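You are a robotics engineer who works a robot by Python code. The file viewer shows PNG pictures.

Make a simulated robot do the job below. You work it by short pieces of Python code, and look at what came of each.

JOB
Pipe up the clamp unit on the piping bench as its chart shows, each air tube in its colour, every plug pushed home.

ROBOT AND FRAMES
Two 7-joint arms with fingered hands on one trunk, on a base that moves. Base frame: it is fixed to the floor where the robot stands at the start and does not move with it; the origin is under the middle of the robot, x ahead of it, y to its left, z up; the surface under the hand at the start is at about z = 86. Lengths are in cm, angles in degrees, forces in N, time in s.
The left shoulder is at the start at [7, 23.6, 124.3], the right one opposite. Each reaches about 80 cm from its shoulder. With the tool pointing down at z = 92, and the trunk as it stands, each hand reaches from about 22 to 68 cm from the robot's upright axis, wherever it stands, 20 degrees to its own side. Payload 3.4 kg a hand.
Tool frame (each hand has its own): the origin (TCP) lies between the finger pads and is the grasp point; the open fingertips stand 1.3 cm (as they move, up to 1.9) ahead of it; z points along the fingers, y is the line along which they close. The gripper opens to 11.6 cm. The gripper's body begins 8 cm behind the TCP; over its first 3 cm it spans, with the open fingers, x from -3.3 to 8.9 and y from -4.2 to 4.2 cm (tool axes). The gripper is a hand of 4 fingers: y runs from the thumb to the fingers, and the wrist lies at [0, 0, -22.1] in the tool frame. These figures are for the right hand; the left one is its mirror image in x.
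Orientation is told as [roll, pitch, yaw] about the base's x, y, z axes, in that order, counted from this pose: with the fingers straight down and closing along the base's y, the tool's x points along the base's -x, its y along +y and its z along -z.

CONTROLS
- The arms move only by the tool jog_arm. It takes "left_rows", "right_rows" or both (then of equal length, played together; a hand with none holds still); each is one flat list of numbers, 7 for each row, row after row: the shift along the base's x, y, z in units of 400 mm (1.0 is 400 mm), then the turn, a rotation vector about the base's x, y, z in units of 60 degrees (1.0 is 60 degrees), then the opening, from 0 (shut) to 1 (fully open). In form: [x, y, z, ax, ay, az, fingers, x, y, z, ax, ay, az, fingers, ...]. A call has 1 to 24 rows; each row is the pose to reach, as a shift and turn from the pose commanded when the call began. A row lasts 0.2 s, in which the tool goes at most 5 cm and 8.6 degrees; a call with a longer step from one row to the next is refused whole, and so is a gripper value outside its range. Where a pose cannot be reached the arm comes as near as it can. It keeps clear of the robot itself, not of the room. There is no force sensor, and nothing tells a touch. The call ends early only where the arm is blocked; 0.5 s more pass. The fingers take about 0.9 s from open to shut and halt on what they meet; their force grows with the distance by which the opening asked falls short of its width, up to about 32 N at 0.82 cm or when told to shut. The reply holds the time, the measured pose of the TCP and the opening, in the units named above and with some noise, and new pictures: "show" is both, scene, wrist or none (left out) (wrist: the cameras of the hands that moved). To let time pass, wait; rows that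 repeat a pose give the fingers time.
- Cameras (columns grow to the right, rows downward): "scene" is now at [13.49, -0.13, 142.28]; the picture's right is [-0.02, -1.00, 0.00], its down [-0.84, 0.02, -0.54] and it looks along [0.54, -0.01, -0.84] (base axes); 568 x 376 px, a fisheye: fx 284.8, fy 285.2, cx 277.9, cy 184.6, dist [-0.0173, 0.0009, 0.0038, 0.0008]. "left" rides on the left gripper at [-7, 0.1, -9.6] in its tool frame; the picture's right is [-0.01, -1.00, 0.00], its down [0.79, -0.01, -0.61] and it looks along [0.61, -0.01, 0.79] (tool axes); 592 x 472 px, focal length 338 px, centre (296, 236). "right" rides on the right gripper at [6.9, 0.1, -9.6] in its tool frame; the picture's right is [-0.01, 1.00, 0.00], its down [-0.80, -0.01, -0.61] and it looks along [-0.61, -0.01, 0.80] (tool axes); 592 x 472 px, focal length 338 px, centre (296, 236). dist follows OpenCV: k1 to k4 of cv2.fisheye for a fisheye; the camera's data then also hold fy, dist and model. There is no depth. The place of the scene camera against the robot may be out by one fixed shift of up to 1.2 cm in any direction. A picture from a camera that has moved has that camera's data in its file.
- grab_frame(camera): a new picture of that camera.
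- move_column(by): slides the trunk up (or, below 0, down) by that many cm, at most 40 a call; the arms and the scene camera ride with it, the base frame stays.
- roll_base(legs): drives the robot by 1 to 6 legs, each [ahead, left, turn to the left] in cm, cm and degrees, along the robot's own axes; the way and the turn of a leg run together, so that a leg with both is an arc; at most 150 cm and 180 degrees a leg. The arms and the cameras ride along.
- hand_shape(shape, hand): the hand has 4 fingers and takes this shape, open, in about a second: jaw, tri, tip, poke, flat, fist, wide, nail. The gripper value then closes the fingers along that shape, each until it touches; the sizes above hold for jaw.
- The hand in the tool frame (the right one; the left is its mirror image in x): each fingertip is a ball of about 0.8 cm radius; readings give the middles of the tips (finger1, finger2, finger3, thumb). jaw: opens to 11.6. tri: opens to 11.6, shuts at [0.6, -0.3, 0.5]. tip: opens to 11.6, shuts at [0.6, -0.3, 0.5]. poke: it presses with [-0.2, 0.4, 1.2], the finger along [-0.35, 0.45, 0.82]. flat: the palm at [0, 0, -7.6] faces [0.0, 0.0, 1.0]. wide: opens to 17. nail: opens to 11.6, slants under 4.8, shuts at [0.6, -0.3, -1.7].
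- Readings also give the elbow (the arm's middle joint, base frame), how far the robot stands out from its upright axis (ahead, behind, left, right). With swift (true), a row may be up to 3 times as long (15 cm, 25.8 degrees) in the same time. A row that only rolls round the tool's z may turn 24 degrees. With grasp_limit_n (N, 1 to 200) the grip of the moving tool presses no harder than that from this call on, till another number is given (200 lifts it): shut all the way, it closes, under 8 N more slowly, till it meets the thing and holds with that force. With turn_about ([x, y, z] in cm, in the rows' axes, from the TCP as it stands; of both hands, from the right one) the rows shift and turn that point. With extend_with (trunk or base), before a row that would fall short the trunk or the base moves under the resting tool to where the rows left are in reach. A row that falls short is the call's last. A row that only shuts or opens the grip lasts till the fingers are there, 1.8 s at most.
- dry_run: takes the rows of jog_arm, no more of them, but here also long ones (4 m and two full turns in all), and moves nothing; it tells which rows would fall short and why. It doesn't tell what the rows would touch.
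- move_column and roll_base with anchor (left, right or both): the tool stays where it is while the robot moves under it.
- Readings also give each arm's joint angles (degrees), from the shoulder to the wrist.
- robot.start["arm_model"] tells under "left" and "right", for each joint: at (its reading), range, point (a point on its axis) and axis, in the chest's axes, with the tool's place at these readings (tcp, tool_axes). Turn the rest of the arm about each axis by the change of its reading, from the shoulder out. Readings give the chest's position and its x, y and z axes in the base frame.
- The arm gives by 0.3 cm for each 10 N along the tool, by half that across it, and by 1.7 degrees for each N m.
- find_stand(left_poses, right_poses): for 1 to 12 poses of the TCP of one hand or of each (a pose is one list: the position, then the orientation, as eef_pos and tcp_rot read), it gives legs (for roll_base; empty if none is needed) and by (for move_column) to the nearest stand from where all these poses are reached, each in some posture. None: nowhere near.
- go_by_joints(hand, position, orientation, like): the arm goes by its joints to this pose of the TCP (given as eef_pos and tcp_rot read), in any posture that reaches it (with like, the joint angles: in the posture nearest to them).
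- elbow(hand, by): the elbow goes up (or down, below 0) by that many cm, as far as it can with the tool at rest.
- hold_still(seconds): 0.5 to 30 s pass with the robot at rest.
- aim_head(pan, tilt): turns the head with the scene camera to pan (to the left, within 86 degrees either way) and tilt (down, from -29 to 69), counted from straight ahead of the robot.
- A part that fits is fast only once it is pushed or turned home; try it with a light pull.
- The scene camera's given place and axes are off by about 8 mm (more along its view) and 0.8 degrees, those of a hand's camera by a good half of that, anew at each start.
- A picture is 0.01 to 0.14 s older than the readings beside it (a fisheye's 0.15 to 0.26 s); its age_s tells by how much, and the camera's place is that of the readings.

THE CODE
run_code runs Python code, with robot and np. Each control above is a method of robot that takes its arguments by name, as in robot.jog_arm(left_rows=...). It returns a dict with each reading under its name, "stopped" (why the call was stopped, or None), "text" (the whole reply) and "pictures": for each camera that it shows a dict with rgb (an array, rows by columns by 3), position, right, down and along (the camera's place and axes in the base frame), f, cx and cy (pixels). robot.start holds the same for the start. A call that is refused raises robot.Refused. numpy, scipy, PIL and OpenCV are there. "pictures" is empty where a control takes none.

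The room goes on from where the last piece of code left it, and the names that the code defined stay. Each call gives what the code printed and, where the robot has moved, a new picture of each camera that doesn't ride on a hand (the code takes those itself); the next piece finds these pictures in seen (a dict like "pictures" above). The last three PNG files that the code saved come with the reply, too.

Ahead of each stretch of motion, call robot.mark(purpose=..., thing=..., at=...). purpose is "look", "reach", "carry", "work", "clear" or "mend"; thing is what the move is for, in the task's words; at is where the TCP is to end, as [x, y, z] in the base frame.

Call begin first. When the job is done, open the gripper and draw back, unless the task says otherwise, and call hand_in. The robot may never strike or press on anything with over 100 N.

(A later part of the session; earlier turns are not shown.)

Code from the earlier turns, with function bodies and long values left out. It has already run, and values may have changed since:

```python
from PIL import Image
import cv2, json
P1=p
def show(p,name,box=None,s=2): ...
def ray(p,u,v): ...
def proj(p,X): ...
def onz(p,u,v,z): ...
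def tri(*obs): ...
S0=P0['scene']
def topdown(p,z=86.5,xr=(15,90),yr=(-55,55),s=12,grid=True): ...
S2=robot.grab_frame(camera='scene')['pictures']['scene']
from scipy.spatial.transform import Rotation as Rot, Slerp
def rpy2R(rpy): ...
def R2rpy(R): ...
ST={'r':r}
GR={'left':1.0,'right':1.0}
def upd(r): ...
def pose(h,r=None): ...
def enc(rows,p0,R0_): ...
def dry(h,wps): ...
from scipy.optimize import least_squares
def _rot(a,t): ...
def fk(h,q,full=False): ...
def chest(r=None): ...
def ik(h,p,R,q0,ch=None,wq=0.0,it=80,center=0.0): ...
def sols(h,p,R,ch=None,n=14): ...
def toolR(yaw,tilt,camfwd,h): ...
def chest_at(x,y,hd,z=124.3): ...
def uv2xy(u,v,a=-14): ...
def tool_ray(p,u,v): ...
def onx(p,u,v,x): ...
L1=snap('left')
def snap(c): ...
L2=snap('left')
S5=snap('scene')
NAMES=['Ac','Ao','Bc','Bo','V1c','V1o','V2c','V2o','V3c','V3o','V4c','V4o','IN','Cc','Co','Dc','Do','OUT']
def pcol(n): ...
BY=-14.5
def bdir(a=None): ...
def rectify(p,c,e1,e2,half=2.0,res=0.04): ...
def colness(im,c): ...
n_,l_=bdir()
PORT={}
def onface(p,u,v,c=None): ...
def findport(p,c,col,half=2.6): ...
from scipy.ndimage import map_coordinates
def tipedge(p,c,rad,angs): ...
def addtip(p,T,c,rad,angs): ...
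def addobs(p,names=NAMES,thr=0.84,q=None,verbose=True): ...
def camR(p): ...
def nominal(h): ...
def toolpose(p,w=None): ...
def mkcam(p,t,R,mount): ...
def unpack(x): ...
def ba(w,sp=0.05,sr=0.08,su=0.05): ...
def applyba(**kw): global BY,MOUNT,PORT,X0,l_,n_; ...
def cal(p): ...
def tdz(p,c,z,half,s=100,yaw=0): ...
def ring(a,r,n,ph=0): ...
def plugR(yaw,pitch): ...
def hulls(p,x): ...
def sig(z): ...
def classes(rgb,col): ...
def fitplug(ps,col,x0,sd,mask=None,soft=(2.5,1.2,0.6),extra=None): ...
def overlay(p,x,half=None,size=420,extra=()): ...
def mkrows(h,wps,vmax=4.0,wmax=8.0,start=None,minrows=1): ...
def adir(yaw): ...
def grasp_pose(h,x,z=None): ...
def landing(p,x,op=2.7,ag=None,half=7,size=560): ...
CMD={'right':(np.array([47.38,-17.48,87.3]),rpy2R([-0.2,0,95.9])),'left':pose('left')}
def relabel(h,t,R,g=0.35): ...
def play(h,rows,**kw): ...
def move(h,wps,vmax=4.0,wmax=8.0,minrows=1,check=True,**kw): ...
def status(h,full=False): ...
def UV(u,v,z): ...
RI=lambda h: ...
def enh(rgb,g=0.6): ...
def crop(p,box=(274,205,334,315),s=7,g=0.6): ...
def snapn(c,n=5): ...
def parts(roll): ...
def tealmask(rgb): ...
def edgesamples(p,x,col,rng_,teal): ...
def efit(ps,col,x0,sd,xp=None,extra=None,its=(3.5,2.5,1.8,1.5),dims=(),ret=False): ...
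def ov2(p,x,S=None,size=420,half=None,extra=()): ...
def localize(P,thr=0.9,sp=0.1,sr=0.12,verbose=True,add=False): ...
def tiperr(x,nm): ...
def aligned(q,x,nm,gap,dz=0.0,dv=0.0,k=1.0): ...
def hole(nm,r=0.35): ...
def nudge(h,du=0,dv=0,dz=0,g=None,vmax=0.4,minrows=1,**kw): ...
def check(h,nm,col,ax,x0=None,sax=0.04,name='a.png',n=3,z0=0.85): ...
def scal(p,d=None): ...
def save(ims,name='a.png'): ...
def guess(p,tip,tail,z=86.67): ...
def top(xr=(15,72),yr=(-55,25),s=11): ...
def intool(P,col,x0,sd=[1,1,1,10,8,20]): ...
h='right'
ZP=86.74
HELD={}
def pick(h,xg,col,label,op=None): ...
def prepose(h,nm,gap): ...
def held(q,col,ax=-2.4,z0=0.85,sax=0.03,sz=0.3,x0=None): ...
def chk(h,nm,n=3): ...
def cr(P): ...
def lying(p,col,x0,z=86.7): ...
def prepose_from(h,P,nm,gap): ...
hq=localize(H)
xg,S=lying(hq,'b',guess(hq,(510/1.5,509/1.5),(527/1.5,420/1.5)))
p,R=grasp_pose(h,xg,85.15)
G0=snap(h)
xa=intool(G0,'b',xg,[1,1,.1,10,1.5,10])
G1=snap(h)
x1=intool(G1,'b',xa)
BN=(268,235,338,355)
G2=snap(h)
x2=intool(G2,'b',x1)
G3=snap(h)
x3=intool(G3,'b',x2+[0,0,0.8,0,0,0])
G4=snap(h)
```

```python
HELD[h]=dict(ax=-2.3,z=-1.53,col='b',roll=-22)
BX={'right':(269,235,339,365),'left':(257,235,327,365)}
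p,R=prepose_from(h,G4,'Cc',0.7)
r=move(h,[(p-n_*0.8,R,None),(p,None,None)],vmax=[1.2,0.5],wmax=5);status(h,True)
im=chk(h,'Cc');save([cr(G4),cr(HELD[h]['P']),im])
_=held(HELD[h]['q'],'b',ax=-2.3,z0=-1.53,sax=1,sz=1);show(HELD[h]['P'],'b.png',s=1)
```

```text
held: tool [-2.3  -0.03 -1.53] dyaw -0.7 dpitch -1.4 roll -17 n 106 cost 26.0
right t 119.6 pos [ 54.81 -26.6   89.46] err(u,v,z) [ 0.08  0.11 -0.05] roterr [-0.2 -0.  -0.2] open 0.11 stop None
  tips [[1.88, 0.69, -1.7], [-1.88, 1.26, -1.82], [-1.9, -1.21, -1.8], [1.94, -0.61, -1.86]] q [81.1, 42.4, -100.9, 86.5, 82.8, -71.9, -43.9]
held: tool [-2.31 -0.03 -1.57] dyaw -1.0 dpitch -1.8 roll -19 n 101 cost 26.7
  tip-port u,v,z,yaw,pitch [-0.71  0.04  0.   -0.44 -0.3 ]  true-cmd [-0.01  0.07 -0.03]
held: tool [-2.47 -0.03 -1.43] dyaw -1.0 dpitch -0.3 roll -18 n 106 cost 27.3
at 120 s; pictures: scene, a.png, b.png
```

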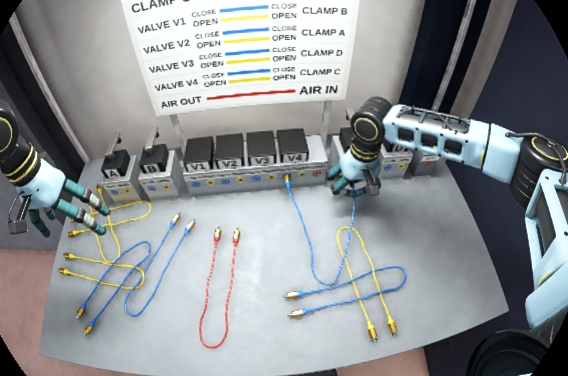

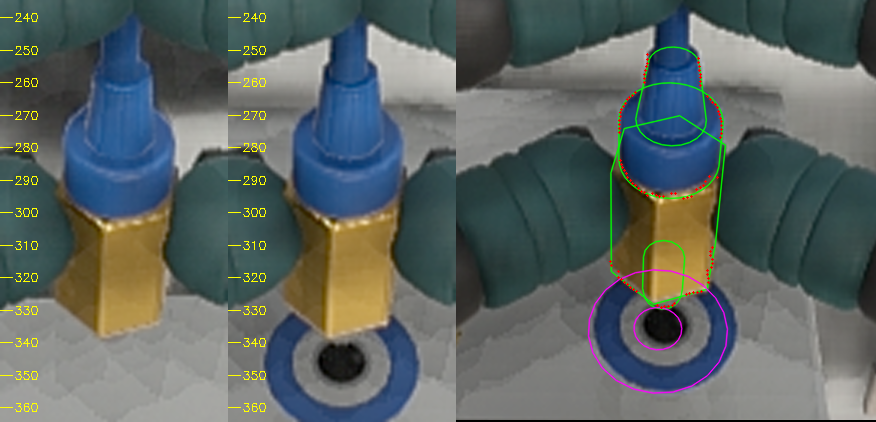

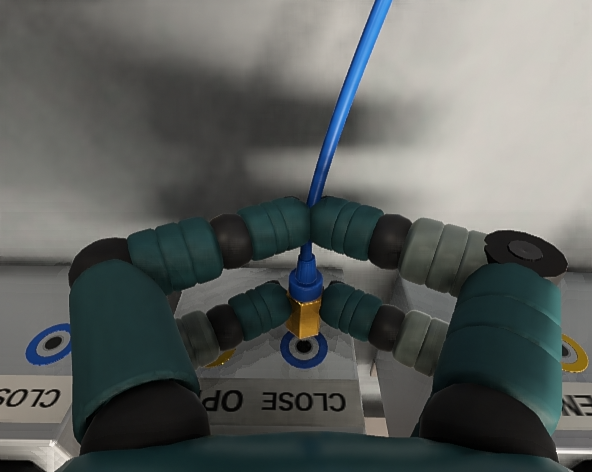

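```python
PLUGGED={'V4c'}
def arcsamples(q,nm,rng_,xs=()):
    f=q['rgb'].astype(np.float32);m=colness(q['rgb'],pcol(nm));out=[]
    th=np.linspace(0,2*np.pi,40,endpoint=False);E=np.outer(np.cos(th),l_)+np.outer(np.sin(th),[0,0,1]);HH=[hulls(q,x) for x in xs]
    ref=map_coordinates(m,proj(q,PORT[nm]+E*0.83).T[::-1],order=1);top=np.percentile(ref,85)
    if top<0.25: return out
    for rad,sg in ((1.02,1),(0.65,-1)):
        X=PORT[nm]+E*rad;U=proj(q,X);N=proj(q,PORT[nm]+E*(rad+0.01*sg))-U;T=np.roll(U,-1,0)-np.roll(U,1,0)
        for i in range(len(th)):
            nr=np.array([T[i,1],-T[i,0]]);nr/=np.linalg.norm(nr);nr*=np.sign(nr@N[i]);w=abs(nr@N[i])*37
            if not(6<U[i,0]<585 and 6<U[i,1]<465): continue
            if any(min((H[k][1].equations@np.r_[U[i],1]).max() for k in H)<3.5 for H in HH): continue
            d=np.arange(-rng_-1.5,rng_+1.51,0.25);cs=[U[i,1]+d*nr[1],U[i,0]+d*nr[0]];s=map_coordinates(m,cs,order=1)
            g=s[:-6]-s[6:];j=g.argmax()
            if j in(0,len(g)-1) or g[j]<0.3*top: continue
            ww=np.clip(g-0.6*g[j],0,None)*(np.abs(np.arange(len(g))-j)<6);off=(d[3:-3]*ww).sum()/ww.sum();e=U[i]+off*nr
            k=min(2.5,0.5*w+0.3);pin=e-nr*k;pout=e+nr*k
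            cin=map_coordinates(m,[[pin[1]],[pin[0]]],order=1)[0];o=np.array([map_coordinates(f[...,c],[[pout[1]],[pout[0]]],order=1)[0] for c in range(3)])
            if cin<0.55*top or colness(o,pcol(nm))>0.5*top or (o[1]-o[0])/(o.max()+8)>0.12 or o.max()<45: continue
            out.append((X[i],nr,e,nm))
    return out
def localize(P,xs=(),target=None,sp=0.1,sr=0.12,verbose=True,**kw):
    q0=cal(P);t,R=q0['tcp'];q=q0;d=np.zeros(6)
    mk=lambda d:mkcam(P,t+d[:3]*sp,Rot.from_rotvec(np.radians(d[3:]*sr)).as_matrix()@R,MOUNT[P['cam']])
    vis=[nm for nm in NAMES if nm not in PLUGGED and (PORT[nm]-q['position'])@q['along']>3 and -10<proj(q,PORT[nm])[0]<602 and 0<proj(q,PORT[nm])[1]<450]
    for rg in (3.5,2,1.2):
        xq=[np.r_[q['tcp'][0]+q['tcp'][1]@R.T@(x[:3]-t),x[3:]] for x in xs]
        S=[]
        for nm in vis:
            s=arcsamples(q,nm,rg,xq)
            if len(s)>=14: S+=s
        if not S:
            if verbose: print('no ports')
            return q0
        X=np.array([s[0] for s in S]);N=np.array([s[1] for s in S]);E=np.array([s[2] for s in S]);W=np.array([1.0 if s[3]==target else 0.45 for s in S])
        def res(d):
            e=((proj(mk(d),X)-E)*N).sum(1);return np.r_[np.sign(e)*np.sqrt(np.log1p((e/0.6)**2))*W*0.8,d]
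        so=least_squares(res,d);d=so.x;q=mk(d)
    cnt={nm:sum(s[3]==nm for s in S) for nm in vis};e=d[:3]*sp
    if verbose: print('loc',{k:v for k,v in cnt.items() if v},'shift uvz',np.array([e@n_,e@l_,e[2]]),'rms',round(float(np.sqrt(np.mean((((proj(q,X)-E)*N).sum(1))**2))),2))
    return q
def chk(h,nm,n=3,P=None):
    Hd=HELD[h];P=P or snapn(h,n);q0=cal(P)
    x,S=held(q0,Hd['col'],ax=Hd['ax'],z0=Hd['z']);q=localize(P,[x],nm)
    (t0,R0_),(t,R)=q0['tcp'],q['tcp'];D=R@R0_.T;a=D@plugR(x[3],x[4])[:,0]
    x=np.r_[t+D@(x[:3]-t0),np.degrees(np.arctan2(a[1],a[0])),np.degrees(np.arcsin(a[2])),x[5]];d=t-CMD[h][0]
    print('  tip-port u,v,z,yaw,pitch',tiperr(x,nm),' true-cmd',np.array([d@n_,d@l_,d[2]]))
    Hd.update(P=P,q=q,x=x,S=S);return ov2(q,x,S,size=420,half=70,extra=[hole(nm),hole(nm,1.02)])
im=chk(h,'Cc',P=HELD[h]['P']);save([im])
```

```text
held: tool [-2.31 -0.03 -1.57] dyaw -1.0 dpitch -1.8 roll -19 n 101 cost 26.7
loc {'V4o': 31, 'Cc': 58, 'Dc': 63} shift uvz [ 0.07 -0.11 -0.  ] rms 0.27
  tip-port u,v,z,yaw,pitch [-0.63 -0.06 -0.   -0.45 -0.29]  true-cmd [ 0.07 -0.04 -0.04]
at 120 s; pictures: a.png
```

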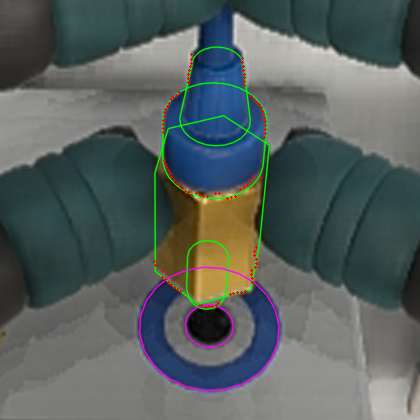

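```python
def feed(h,nm,to,dz=0.02,v=0.25):
    e=tiperr(HELD[h]['x'],nm);c=CMD[h][0]-l_*e[1]+[0,0,dz-e[2]]
    wp=[(c+n_*(to-e[0]),None,None)];vm=[v]
    if e[0]<-0.3: wp=[(c+n_*(-0.2-e[0]),None,None)]+wp;vm=[0.4,v]
    move(h,wp,vmax=vm,check=False);status(h)
robot.mark(purpose="work",thing="blue air tube plug into clamp C CLOSE",at=(CMD[h][0]+n_*1.7).tolist())
Pa=HELD[h]['P'];feed(h,'Cc',0.22);im=chk(h,'Cc');save([cr(Pa),cr(HELD[h]['P']),im])
```

```text
right t 120.6 pos [ 55.62 -26.81  89.41] err(u,v,z) [ 0.07  0.05 -0.12] roterr [-0.2  0.1 -0.3] open 0.1 stop None
held: tool [-2.3  -0.03 -1.52] dyaw -0.8 dpitch -4.8 roll -15 n 90 cost 19.8
loc {'V4o': 31, 'Cc': 45, 'Dc': 75} shift uvz [-0.02 -0.05 -0.02] rms 0.25
  tip-port u,v,z,yaw,pitch [ 0.17  0.04 -0.15 -0.25 -3.32]  true-cmd [ 0.02 -0.01 -0.06]
at 121 s; pictures: scene, a.png
```

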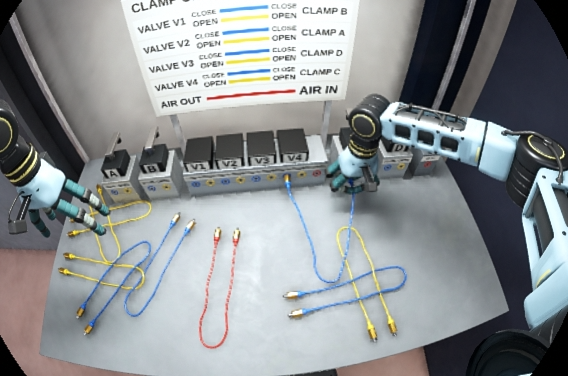

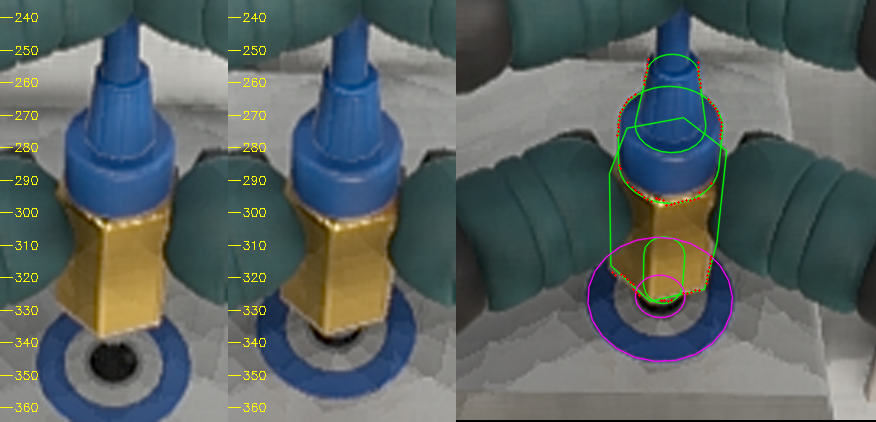

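```python
Pb=HELD[h]['P']
move(h,[(CMD[h][0]+n_*0.05-[0,0,0.09],None,None),(CMD[h][0]+n_*0.35-[0,0,0.09],None,None)],vmax=0.12,check=False);status(h,True)
im=chk(h,'Cc');save([cr(Pb),cr(HELD[h]['P']),im])
```

```text
right t 122.4 pos [ 55.78 -26.94  89.3 ] err(u,v,z) [-0.09 -0.04 -0.14] roterr [-0.2  0.1 -0.2] open 0.05 stop None
  tips [[1.88, 0.69, -1.7], [-1.88, 1.26, -1.82], [-1.89, -1.19, -1.7], [1.94, -0.61, -1.86]] q [80.7, 40.3, -100.3, 82.6, 83.4, -72.0, -45.8]
held: tool [-2.3  -0.02 -1.51] dyaw -0.7 dpitch -3.7 roll -16 n 97 cost 20.8
loc {'V4o': 27, 'Cc': 36, 'Dc': 80} shift uvz [ 0.04 -0.01  0.05] rms 0.31
  tip-port u,v,z,yaw,pitch [ 0.46  0.04 -0.21 -0.12 -2.27]  true-cmd [-0.03 -0.02 -0.04]
at 122 s; pictures: scene, a.png
```

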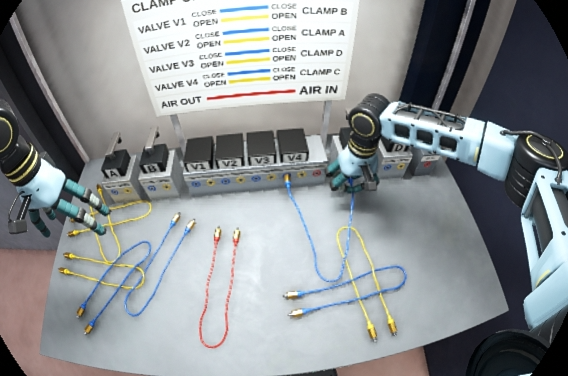

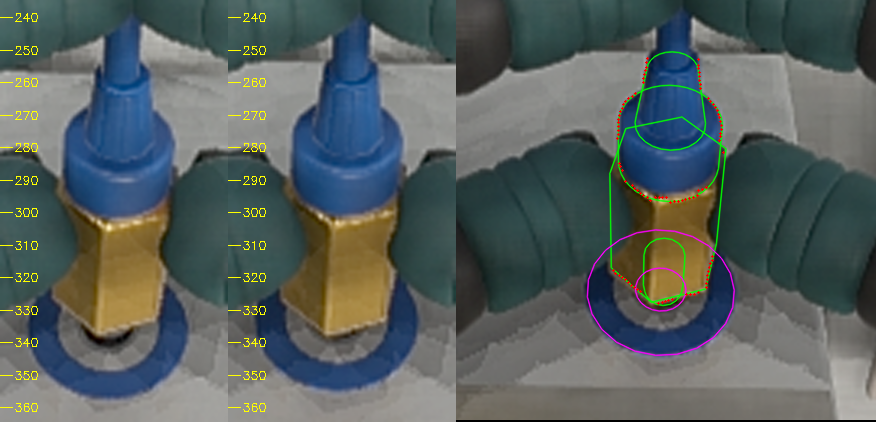

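```python
Pc=HELD[h]['P']
nudge(h,0.4,0,0,vmax=0.14);status(h,True)
im=chk(h,'Cc');save([cr(Pc),cr(HELD[h]['P']),im])
```

```text
right t 123.3 pos [ 56.02 -26.93  89.45] err(u,v,z) [-0.26  0.03  0.01] roterr [-0.2 -0.1 -0.4] open 0.05 stop None
  tips [[1.88, 0.69, -1.7], [-1.88, 1.26, -1.82], [-1.89, -1.19, -1.7], [1.94, -0.61, -1.86]] q [80.6, 39.9, -100.1, 81.8, 83.6, -72.1, -46.1]
held: tool [-2.3  -0.03 -1.47] dyaw -0.9 dpitch -4.0 roll -17 n 98 cost 26.7
loc {'V4o': 26, 'Cc': 30, 'Dc': 80} shift uvz [ 0.05 -0.04  0.03] rms 0.31
  tip-port u,v,z,yaw,pitch [ 0.63  0.04 -0.21 -0.46 -2.5 ]  true-cmd [-0.27 -0.   -0.01]
at 123 s; pictures: scene, a.png
```

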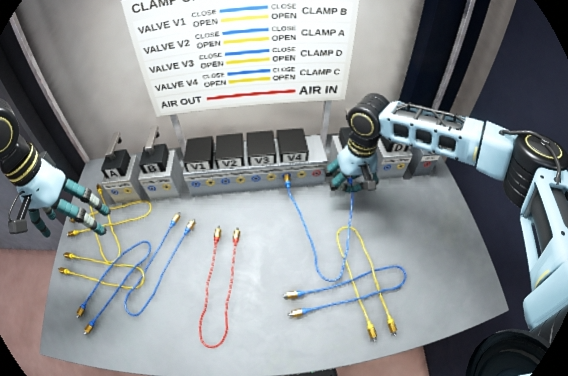

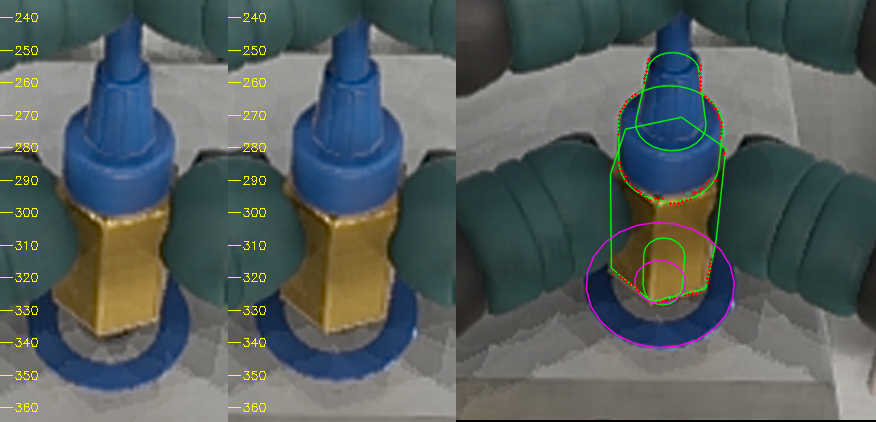

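```python
Pd=HELD[h]['P']
nudge(h,0.3,0,0,vmax=0.14);status(h,True)
im=chk(h,'Cc');save([cr(Pd),cr(HELD[h]['P']),im])
```

```text
right t 124.2 pos [ 56.19 -27.01  89.35] err(u,v,z) [-0.38  0.   -0.09] roterr [-0.2 -0.1 -0.4] open 0.05 stop None
  tips [[1.88, 0.69, -1.7], [-1.88, 1.26, -1.82], [-1.89, -1.19, -1.7], [1.94, -0.61, -1.86]] q [80.5, 39.5, -100.0, 80.9, 83.7, -72.0, -46.6]
held: tool [-2.3  -0.04 -1.53] dyaw -1.2 dpitch -0.3 roll -20 n 103 cost 23.1
loc {'V4o': 26, 'Cc': 20, 'Dc': 77} shift uvz [-0.01 -0.03 -0.  ] rms 0.3
  tip-port u,v,z,yaw,pitch [ 0.8   0.   -0.04 -0.73  1.32]  true-cmd [-0.39 -0.02 -0.02]
at 124 s; pictures: scene, a.png
```

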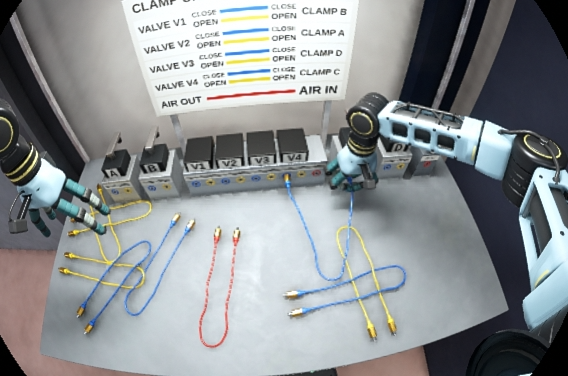

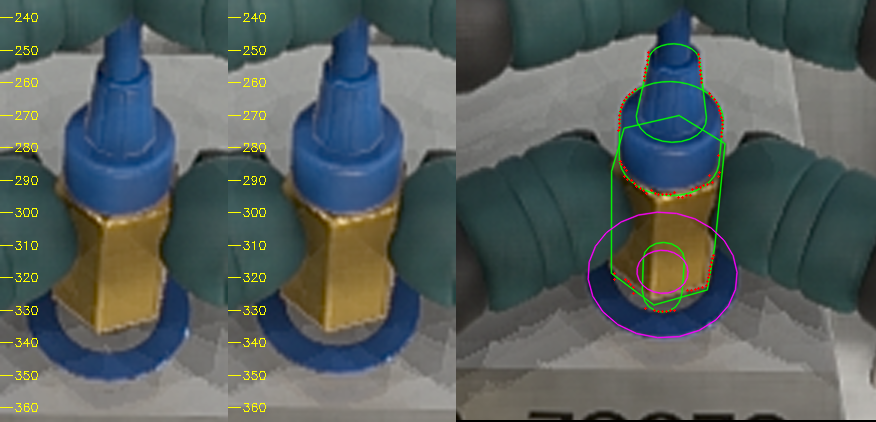

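```python
Pe=HELD[h]['P']
nudge(h,0.22,0,0,vmax=0.14);status(h,True)
im=chk(h,'Cc');save([cr(Pe),cr(HELD[h]['P']),im]);show(HELD[h]['P'],'b.png',(100,200,520,472),2.5)
```

```text
right t 125.0 pos [ 56.49 -27.15  89.45] err(u,v,z) [-0.27 -0.06  0.01] roterr [-0.2 -0.1 -0.4] open 0.05 stop None
  tips [[1.88, 0.69, -1.7], [-1.88, 1.26, -1.82], [-1.89, -1.19, -1.7], [1.94, -0.61, -1.86]] q [80.5, 39.1, -99.9, 80.1, 83.8, -72.1, -47.1]
held: tool [-2.3  -0.04 -1.5 ] dyaw -1.2 dpitch -1.8 roll -21 n 90 cost 14.5
loc {'V4o': 28, 'Cc': 14, 'Co': 14, 'Dc': 73} shift uvz [-0.02  0.04 -0.06] rms 0.4
  tip-port u,v,z,yaw,pitch [ 1.13  0.   -0.1  -0.78 -0.23]  true-cmd [-0.29 -0.01  0.01]
at 125 s; pictures: scene, a.png, b.png
```

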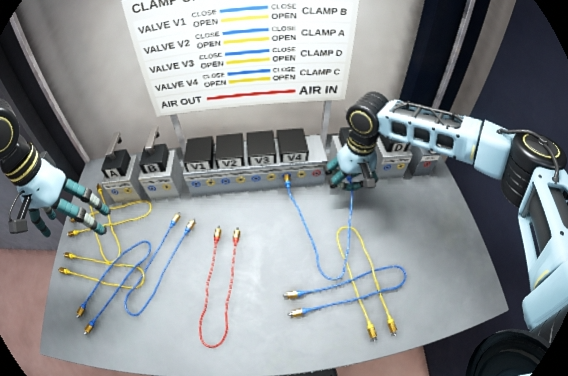

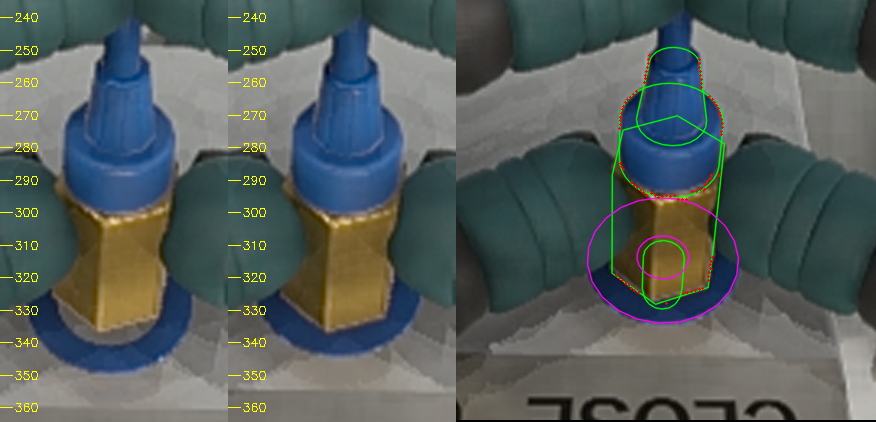

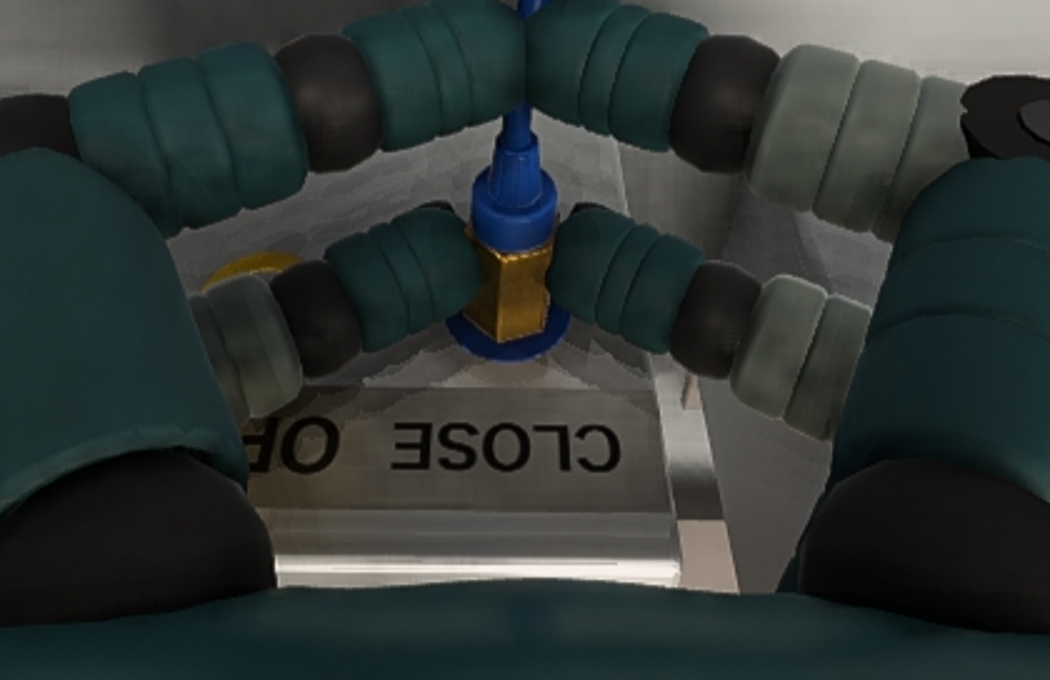

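```python
Pf=HELD[h]['P']
nudge(h,-0.6,0,0,vmax=0.25);status(h)
im=chk(h,'Cc');save([cr(Pf),cr(HELD[h]['P']),im])
```

```text
right t 126.0 pos [ 56.42 -27.14  89.47] err(u,v,z) [ 0.26 -0.07  0.03] roterr [-0.2 -0.1 -0.4] open 0.05 stop None
held: tool [-2.3  -0.04 -1.57] dyaw -0.8 dpitch -2.9 roll -20 n 84 cost 13.9
loc {'V4o': 28, 'Cc': 15, 'Dc': 73} shift uvz [ 0.09 -0.01 -0.06] rms 0.34
  tip-port u,v,z,yaw,pitch [ 1.07  0.   -0.08 -0.37 -1.34]  true-cmd [ 0.26 -0.03 -0.01]
at 126 s; pictures: scene, a.png
```

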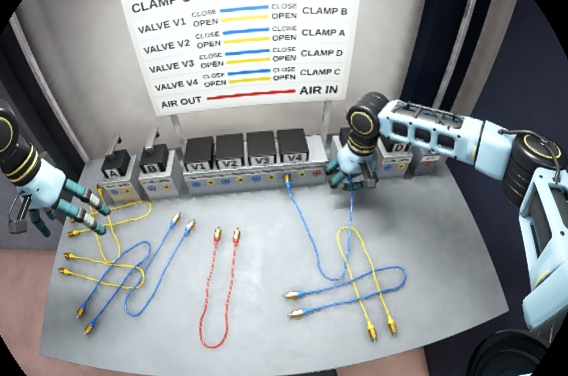

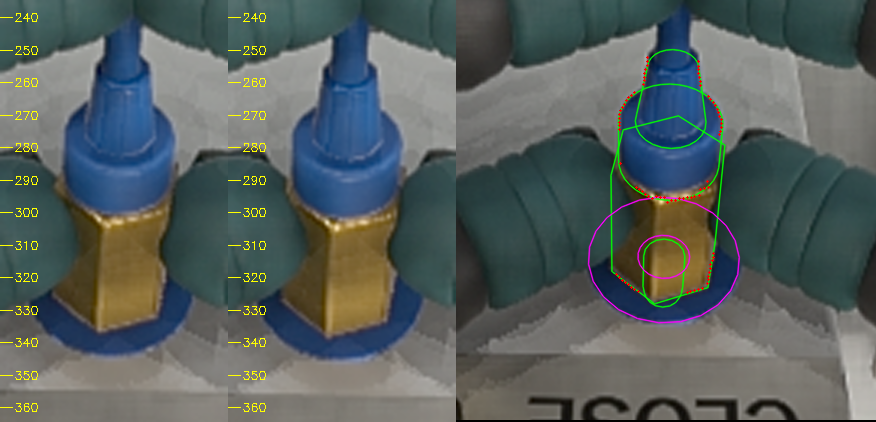

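```python
PLUGGED.add('Cc');q=HELD[h]['q']
f=lambda u,v:onx(q,100+u/2.5,200+v/2.5,-1.9)
for nm,a in [('tipL',(437,262)),('jointL',(315,318)),('midL',(235,352)),('tipR',(597,262)),('jointR',(715,320)),('midR',(800,357))]: print(nm,f(*a))
print('radii',[np.linalg.norm(f(*a)-f(*b))/2 for a,b in [((335,255),(362,352)),((700,255),(668,355)),((765,280),(740,400))]])
NOPEN=2.4/11.6
robot.mark(purpose="clear",thing="blue air tube plug in clamp C CLOSE",at=(CMD[h][0]+[0,0,9]-n_*14).tolist())
nudge(h,0.2,g=NOPEN,minrows=3)
c=CMD[h][0]
move(h,[(c+[0,0,2.5]-n_*0.5,None,None),(UV(42,-9,98),toolR(BY-20,0,False,h),None)],vmax=[1.3,4]);status(h)
H=snap(h);hq=localize(H);Image.fromarray(topdown(hq,86.4,(15,62),(-40,5),20)).save('a.png');Image.fromarray(top((12,72),(-55,25),11)).save('b.png')
```

```text
tipL [-1.9  -1.14 -1.77]
jointL [-1.9  -2.8  -2.81]
midL [-1.9  -3.8  -3.37]
tipR [-1.9   1.28 -1.76]
jointR [-1.9   2.84 -2.82]
midR [-1.9   3.86 -3.42]
radii [np.float64(0.9162828217279869), np.float64(0.9691718356940761), np.float64(1.067998376878766)]
right t 129.6 pos [ 38.47 -19.51  97.88] err(u,v,z) [ 0.16 -0.1  -0.12] roterr [-0.3 -0.1  0. ] open 2.4 stop None
loc {'Co': 80, 'Dc': 80, 'Do': 74} shift uvz [0.06 0.03 0.05] rms 0.21
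at 130 s; pictures: scene, a.png, b.png
```

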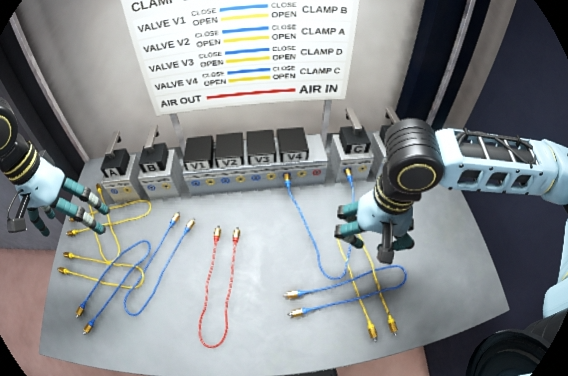

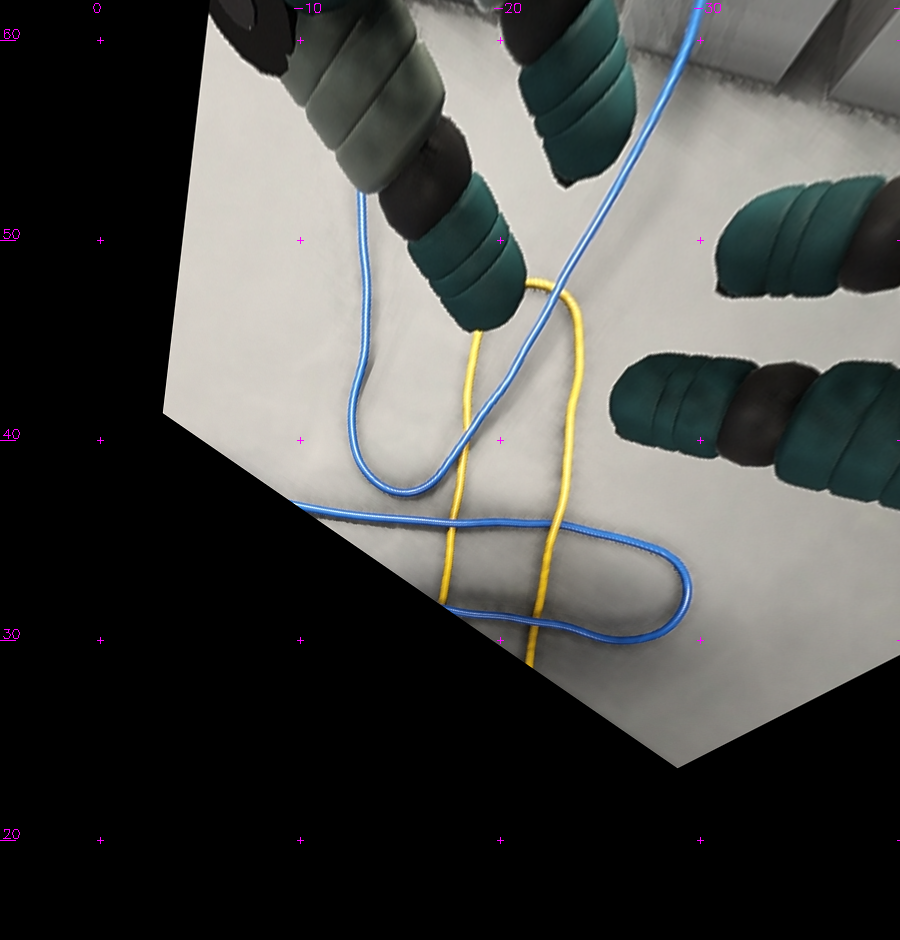

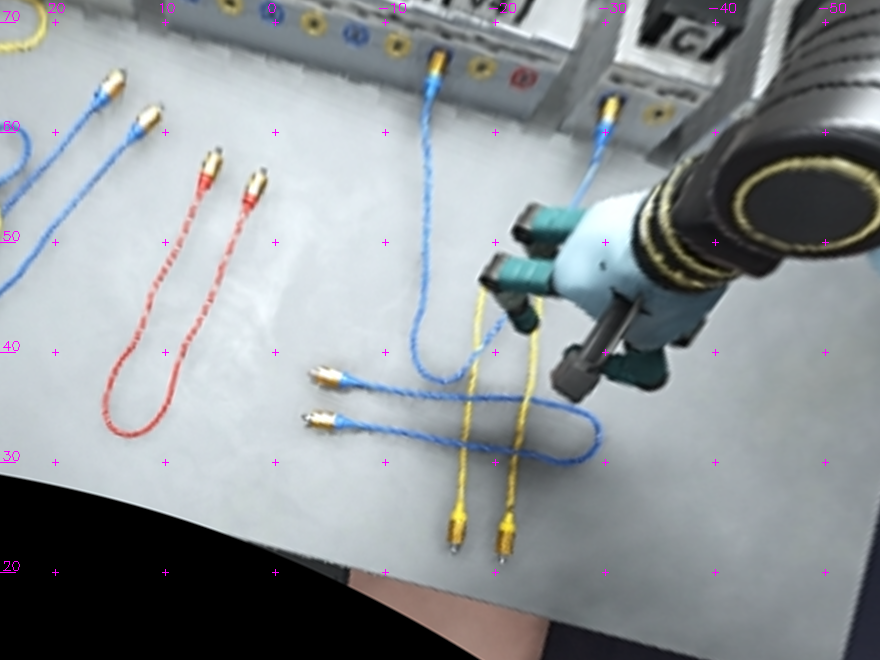

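```python
def uvz(X): return np.array([X@n_,X@l_,X[2]])
s0,s2,s5,p1=scal(S0),scal(S2),scal(S5),scal(P1)
print('navy/floor',uvz(onz(s0,418,340,0)),uvz(onz(s0,415,361,0)),uvz(onz(s5,425,348,0)),uvz(onz(s5,428,374,0)))
print('legs',uvz(onz(s0,176,289,0)),uvz(onz(s0,380,335,0)),uvz(onz(s2,170,320,0)))
print('corners',uvz(onz(s0,60,229,86)),uvz(onz(s0,503,327,86)),uvz(onz(s5,509,311,86)),uvz(onz(s5,40,354,86)))
print('base plate',[onz(s0,u,v,z).round(0).tolist() for u,v in [(228,352),(283,329),(338,352)] for z in (20,30)])
print('left wall foot',uvz(onz(s0,0,139,0)),uvz(onz(s0,80,155,0)))
save([enh(S0['rgb'],0.45),enh(P1['rgb'],0.45)],'a.png')
```

```text
navy/floor [ 25.05 -64.84   0.  ] [ 13.73 -64.86   0.  ] [ 17.85 -65.02   0.  ] [  3.29 -63.73   0.  ]
legs [26.21 63.4   0.  ] [ 26.05 -43.06   0.  ] [27.6  63.49  0.  ]
corners [21.29 66.75 86.  ] [ 21.55 -47.1   86.  ] [ 21.27 -47.15  86.  ] [21.25 67.23 86.  ]
base plate [[11.0, 23.0, 20.0], [11.0, 21.0, 30.0], [21.0, -0.0, 20.0], [20.0, -0.0, 30.0], [9.0, -23.0, 20.0], [10.0, -21.0, 30.0]]
left wall foot [ 90.35 349.45   0.  ] [ 92.79 185.67   0.  ]
at 130 s; pictures: a.png
```

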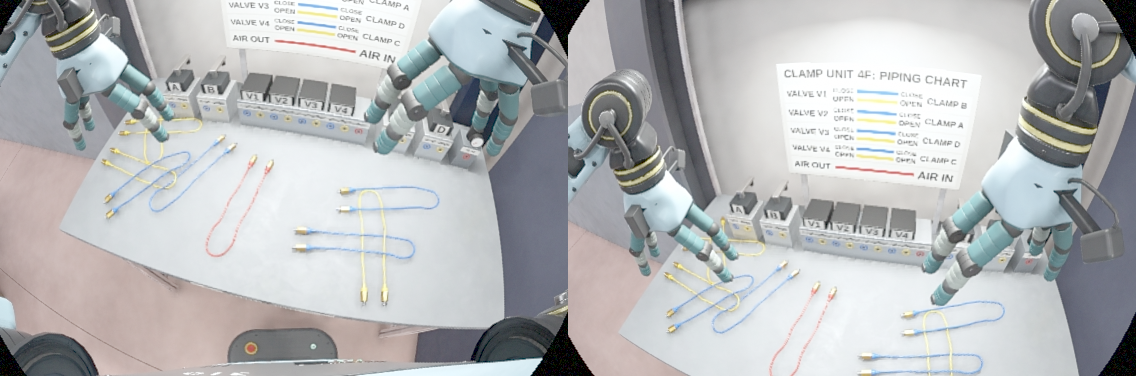

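```python
cl=cal(L2);c1=cal(L1)
Y2a,_=lying(c1,'y',guess(c1,(778/2,685/2),(712/2,686/2)));Y2b,_=lying(c1,'y',guess(c1,(796/2,646/2),(730/2,643/2)))
print(uvz(Y2a[:3]),Y2a[3]-BY,uvz(Y2b[:3]),Y2b[3]-BY)
def stand(u,v,th,z=124.7): return np.r_[UV(u,v,0)[:2],z],Rot.from_euler('z',BY+th,degrees=True).as_matrix()
def legto(u,v,th):
    x,y,hd=ST['r']['robot x, y, heading'];d=UV(u,v,0)[:2]-[x,y];dt=(BY+th-hd);a=np.radians(hd+dt/2);k=np.sinc(np.radians(dt)/2/np.pi)
    return [float((d@[np.cos(a),np.sin(a)])/k),float((d@[-np.sin(a),np.cos(a)])/k),float(dt)]
ch=stand(11,35,30);q0=ST['r']['right_joint angles']
for nm,p,yaw in [('pick',grasp_pose('right',Y2a,85.15)[0],Y2a[3]),('hover',grasp_pose('right',Y2a,89)[0],Y2a[3]),('up',UV(48,50,112),BY+75)]:
    print(nm,ik('right',p,toolR(yaw,0,False,'right'),q0,ch,center=1))
print(legto(11,35,30))
```

```text
lying [73.93 44.95 86.7  87.5   0.32 -8.45] 34 10.2
lying [69.33 46.03 86.7  90.9  -0.36 20.88] 39 6.7
[60.09 62.26 86.7 ] 102.22203299984633 [55.36 62.13 86.7 ] 105.61511295571192
pick (array([  69.08,    1.91,  -87.42,   44.63,   73.81,  -76.63, -118.07]), np.float64(4.525146495180841e-14), array([ 56.54,  18.7 , 115.09]), np.float64(24.911454922631197))
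hover (array([  74.33,    5.1 ,  -90.06,   51.47,   78.62,  -79.3 , -114.77]), np.float64(3.581598340992814e-14), array([ 57.72,  17.44, 117.33]), np.float64(28.09669633600963))
up (array([ 115.6 ,   28.83, -100.11,  107.99,  112.15,  -85.89,  -58.66]), np.float64(3.033047351906121e-14), array([ 57.33,   5.77, 135.24]), np.float64(29.105768056082937))
[10.201245312532686, 24.278831100654592, 29.28182567212727]
at 130 s; pictures: none, as the robot has not moved
```

```python
def roll(u,v,th):
    c0,C0=chest();r=upd(robot.roll_base(legs=[legto(u,v,th)]));c1,C1=chest();D=C1@C0.T
    for k in CMD:
        CMD[k]=(c1+D@(CMD[k][0]-c0),D@CMD[k][1]);relabel(k,*pose(k),0.5)
    x,y,hd=r['robot x, y, heading'];print('base',uvz(np.array([x,y,0]))[:2],round(hd-BY,1),'stopped',r['stopped'],'chest z',c1[2])
ZT=85.15
p,R=grasp_pose(h,Y2a,88.6)
robot.mark(purpose="reach",thing="yellow air tube plug",at=grasp_pose(h,Y2a,ZT)[0].tolist())
roll(11,35,30)
move(h,[(p+[0,0,3]-adir(Y2a[3])*1.5,R,None),(p,R,None)],vmax=[4,2]);status(h,True)
H=snapn(h,2);hq=cal(H);xg,S=lying(hq,'y',Y2a)
save([landing(hq,xg,2.4,-0.55,size=420),ov2(hq,xg,S),cv2.resize(H['rgb'],(527,420))])
```

```text
base [11.   34.54] 30.1 stopped None chest z 124.61
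right t 136.2 pos [73.98 42.74 88.49] err(u,v,z) [ 0.1   0.22 -0.11] roterr [ 0.   0.  -0.1] open 2.4 stop None
  tips [[1.92, 2.04, -1.66], [-1.83, 1.99, -1.7], [-1.9, -1.99, -1.67], [1.88, -2.03, -1.65]] q [79.4, 5.1, -100.5, 52.0, 88.6, -74.5, -113.7]
lying [73.93 45.37 86.64 88.59 -2.3   0.81] 140 22.8
at 136 s; pictures: scene, a.png
```

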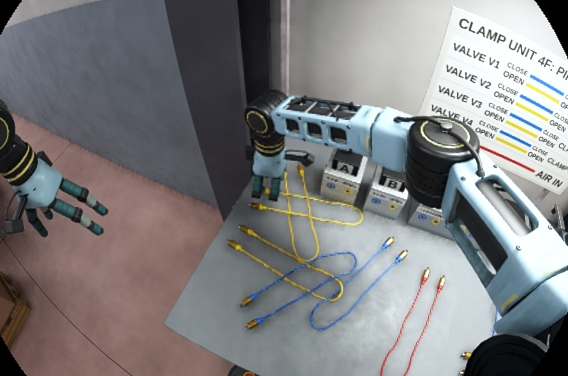

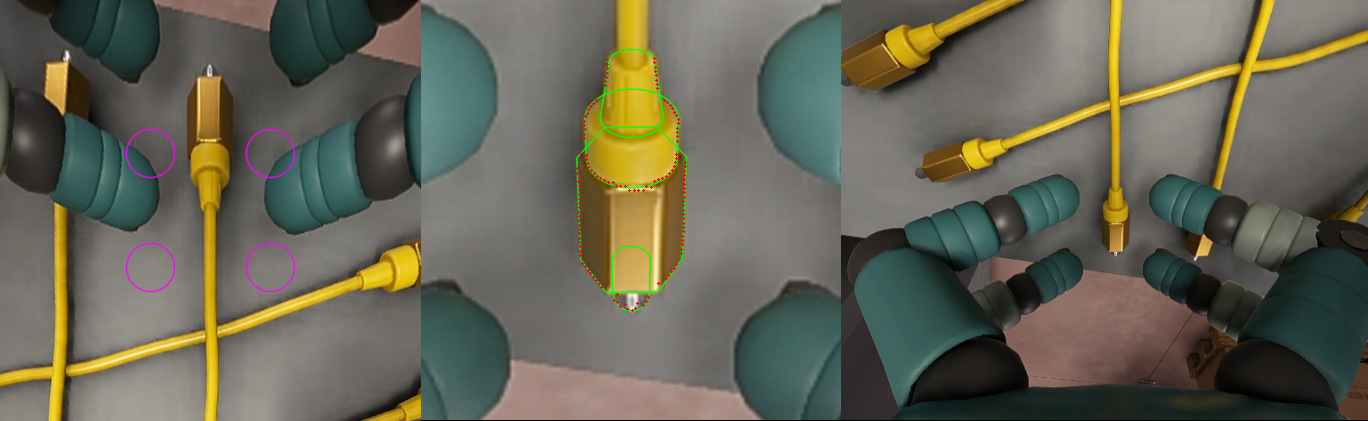

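```python
AG=-0.5
def tipsY(h):
    T=np.array(ST['r'][h+'_fingertips']);return (T[1,1]-T[2,1])/2,(T[0,1]-T[3,1])/2,(T[1,2]+T[2,2])/2
def fit_in(h,P,col,x0,sdz=1.0):
    q=cal(P);t,R=q['tcp'];x1,_=fitplug([q],col,x0,[.3,.3,.15,5,2,10],soft=(1.5,0.8))
    best=None
    for rl in (x1[5],x1[5]-20,x1[5]+20):
        xs=x1.copy();xs[5]=rl;xp=np.r_[x1[:2],x0[2],x1[3],x0[4],rl]
        x,info=efit([q],col,xs,[1,1,sdz,10,2.5,30],xp=xp,its=(2.5,1.5));sc=info['cost']/max(info['n'],1)
        if best is None or sc<best[0]: best=(sc,x,info)
    _,x,info=best;x[5]=(x[5]+30)%60-30
    return x,R.T@(x[:3]-t),info
def pick(h,xg,col,label,hq,ag=None):
    relabel(h,*hq['tcp'],0.7);sg=1 if h=='right' else -1
    p,R=grasp_pose(h,xg,ZT)
    if ag is not None: p=p+adir(xg[3])*(ag-AG)
    robot.mark(purpose="reach",thing=label,at=p.tolist())
    c=CMD[h][0];move(h,[(np.r_[p[:2],max(c[2]-1.4,ZT+1.9)],R,None),(p+[0,0,0.7],R,None),(p,R,None)],vmax=[1.4,1.0,0.5],wmax=5);status(h)
    G0=snap(h);x0,l0,i0=fit_in(h,G0,col,np.r_[xg[:2],ZP,xg[3],0,xg[5]],0.15)
    print('  landed: plug in tool',l0,'roll',round(x0[5]),'tips',np.round(tipsY(h),2))
    HELD[h]=dict(col=col,G0=G0,x0=x0,l0=l0,sg=sg)
    if l0[2]>-1.42 or abs(l0[1])>0.4: print('  NOT closing');return False
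    return shut(h)
def shut(h):
    Hd=HELD[h];col=Hd['col'];x0=Hd['x0'];sg=Hd['sg']
    upd(robot.jog_arm(**{h+'_rows':[0,0,0,0,0,0,0]*5},grasp_limit_n=5));GR[h]=0
    if tipsY(h)[1]>0.85: upd(robot.hold_still(seconds=0.5))
    G1=snap(h);t,R=cal(G1)['tcp'];l0=Hd['l0']
    x1,l1,i1=fit_in(h,G1,col,np.r_[t+R@[l0[0],0,l0[2]],x0[3:]],0.15)
    print('  shut: plug in tool',l1,'roll',round(x1[5]),'tips',np.round(tipsY(h),2),'open',ST['r'][h+'_opening'])
    Hd.update(G1=G1,x1=x1,l1=l1,ax=sg*(l0[0]+l1[0])/2,z=l1[2],roll=x1[5]);return True
def lift(h,label,at):
    Hd=HELD[h];robot.mark(purpose="carry",thing=label,at=list(map(float,at)))
    nudge(h,dz=1.0,vmax=0.4)
    G2=snap(h);x,S=held(cal(G2),Hd['col'],ax=Hd['ax'],z0=Hd['z']);Hd.update(G2=G2,roll=x[5]);print('  lifted: tips',np.round(tipsY(h),2))
    save([cr(Hd['G0']),cr(Hd['G1']),cr(G2),ov2(cal(G2),x,S,half=70)])
if pick(h,xg,'y','yellow air tube plug',hq): lift(h,'yellow air tube plug to clamp D OPEN',PORT['Do']-n_*3.3)
```

```text
right t 137.5 pos [73.9  43.12 85.21] err(u,v,z) [-0.    0.15  0.06] roterr [-0.  -0.2 -0.1] open 2.4 stop None
  landed: plug in tool [-2.39  0.1  -1.49] roll 1 tips [ 1.99  2.04 -1.68]
  shut: plug in tool [-2.34  0.   -1.47] roll 3 tips [ 1.28  0.76 -1.8 ] open 0.14
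held: tool [-2.36  0.01 -1.39] dyaw -2.4 dpitch -2.6 roll 4 n 113 cost 24.0
  lifted: tips [ 1.28  0.76 -1.8 ]
at 141 s; pictures: scene, a.png
```

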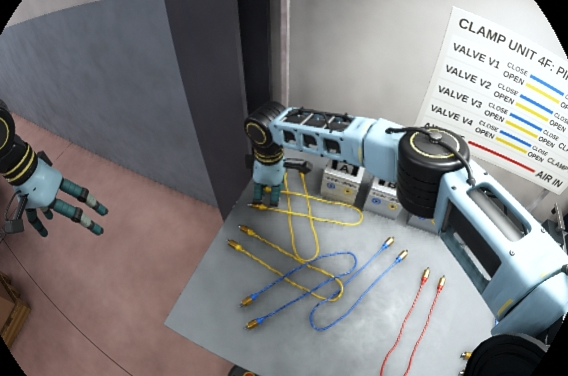

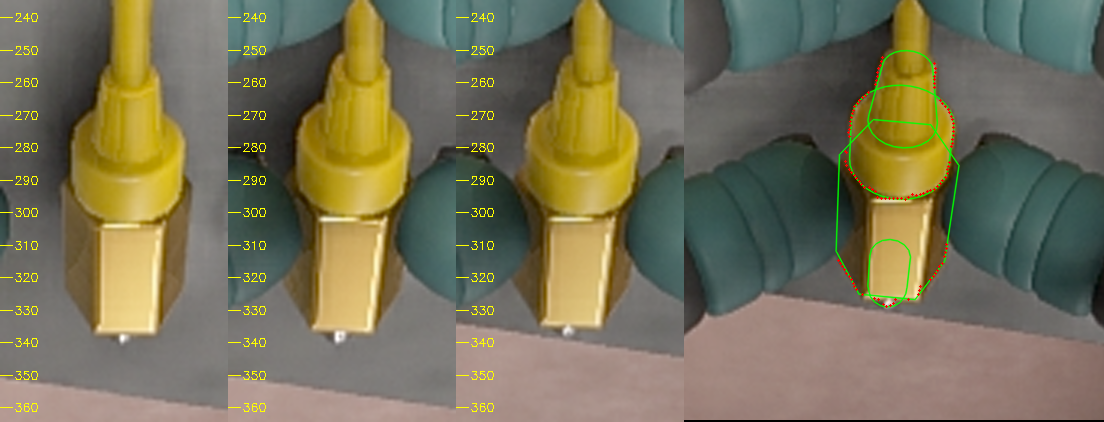

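```python
robot.mark(purpose="mend",thing="yellow air tube plug",at=(CMD[h][0]-[0,0,1.3]).tolist())
nudge(h,dz=-0.9,vmax=0.45)
nudge(h,dz=0,g=2.1/11.6,minrows=3)
nudge(h,dz=-0.42,vmax=0.25);status(h)
Hd=HELD[h];G0=snap(h);x0,l0,i0=fit_in(h,G0,'y',Hd['x0'],0.15);print('  landed: plug in tool',l0,'roll',round(x0[5]),'tips',np.round(tipsY(h),2))
Hd.update(G0=G0,x0=x0,l0=l0)
def shut(h,F=8):
    Hd=HELD[h];col=Hd['col'];x0=Hd['x0'];sg=Hd['sg']
    upd(robot.jog_arm(**{h+'_rows':[0,0,0,0,0,0,0]*5},grasp_limit_n=F));GR[h]=0
    if tipsY(h)[1]>0.85: print('  waiting',np.round(tipsY(h),2));upd(robot.hold_still(seconds=0.5))
    G1=snap(h);t,R=cal(G1)['tcp'];l0=Hd['l0']
    x1,l1,i1=fit_in(h,G1,col,np.r_[t+R@[l0[0],0,l0[2]],x0[3:]],0.15)
    print('  shut: plug in tool',l1,'roll',round(x1[5]),'tips',np.round(tipsY(h),2),'open',ST['r'][h+'_opening'])
    Hd.update(G1=G1,x1=x1,l1=l1,ax=sg*(l0[0]+l1[0])/2,z=l1[2],roll=x1[5]);return True
shut(h);save([crop(P,BN,5) for P in (Hd['G2'],G0,Hd['G1'])])
```

```text
right t 144.8 pos [73.81 42.95 85.1 ] err(u,v,z) [-0.05 -0.03  0.27] roterr [-0.  -0.2  0. ] open 2.11 stop None
  landed: plug in tool [-2.38  0.02 -1.54] roll -2 tips [ 1.81  1.76 -1.83]
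  shut: plug in tool [-2.31 -0.04 -1.61] roll 3 tips [ 1.31  0.8  -1.81] open 0.39
at 147 s; pictures: scene, a.png
```

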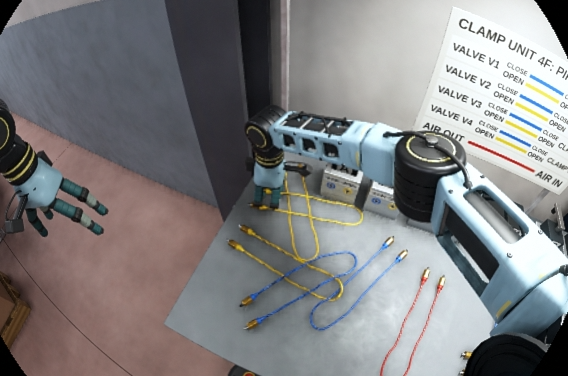

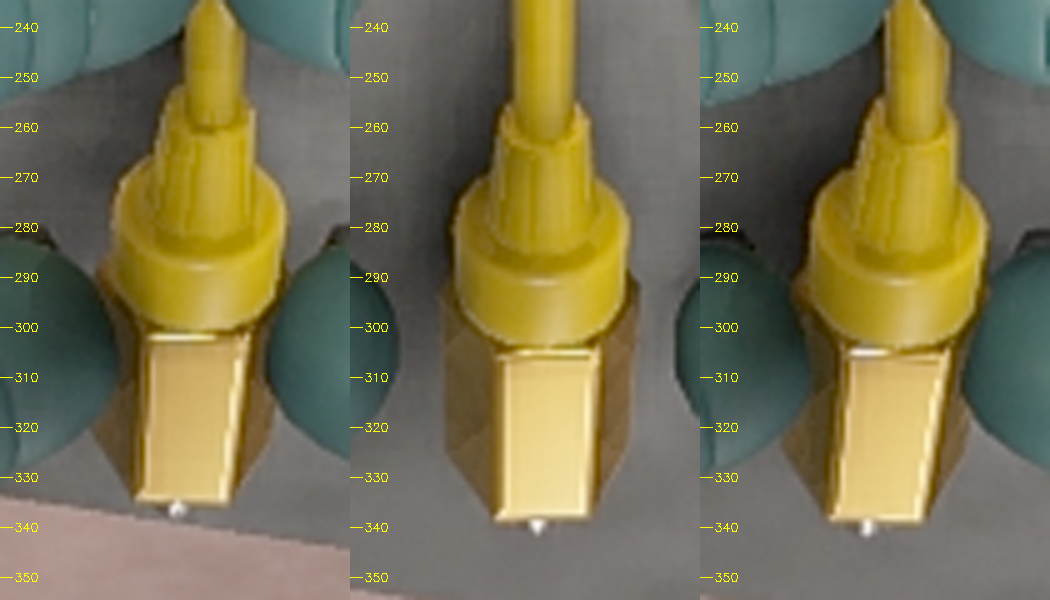

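```python
robot.mark(purpose="carry",thing="yellow air tube plug to clamp D OPEN",at=(PORT['Do']-n_*3.3).tolist())
nudge(h,dz=1.2,vmax=0.4);G2=snap(h);x,S=held(cal(G2),'y',ax=Hd['ax'],z0=Hd['z']);print(np.round(tipsY(h),2))
nudge(h,dz=0.6,vmax=0.2,grasp_limit_n=14,minrows=4);G3=snap(h);x,S=held(cal(G3),'y',ax=Hd['ax'],z0=Hd['z']);print(np.round(tipsY(h),2))
save([crop(P,BN,5) for P in (Hd['G1'],G2,G3)])
```

```text
held: tool [-2.34 -0.03 -1.54] dyaw -3.4 dpitch -2.8 roll 2 n 115 cost 22.2
[ 1.31  0.8  -1.81]
held: tool [-2.35 -0.05 -1.54] dyaw -3.1 dpitch -2.9 roll -0 n 109 cost 17.1
[ 1.27  0.71 -1.82]
at 150 s; pictures: scene, a.png
```

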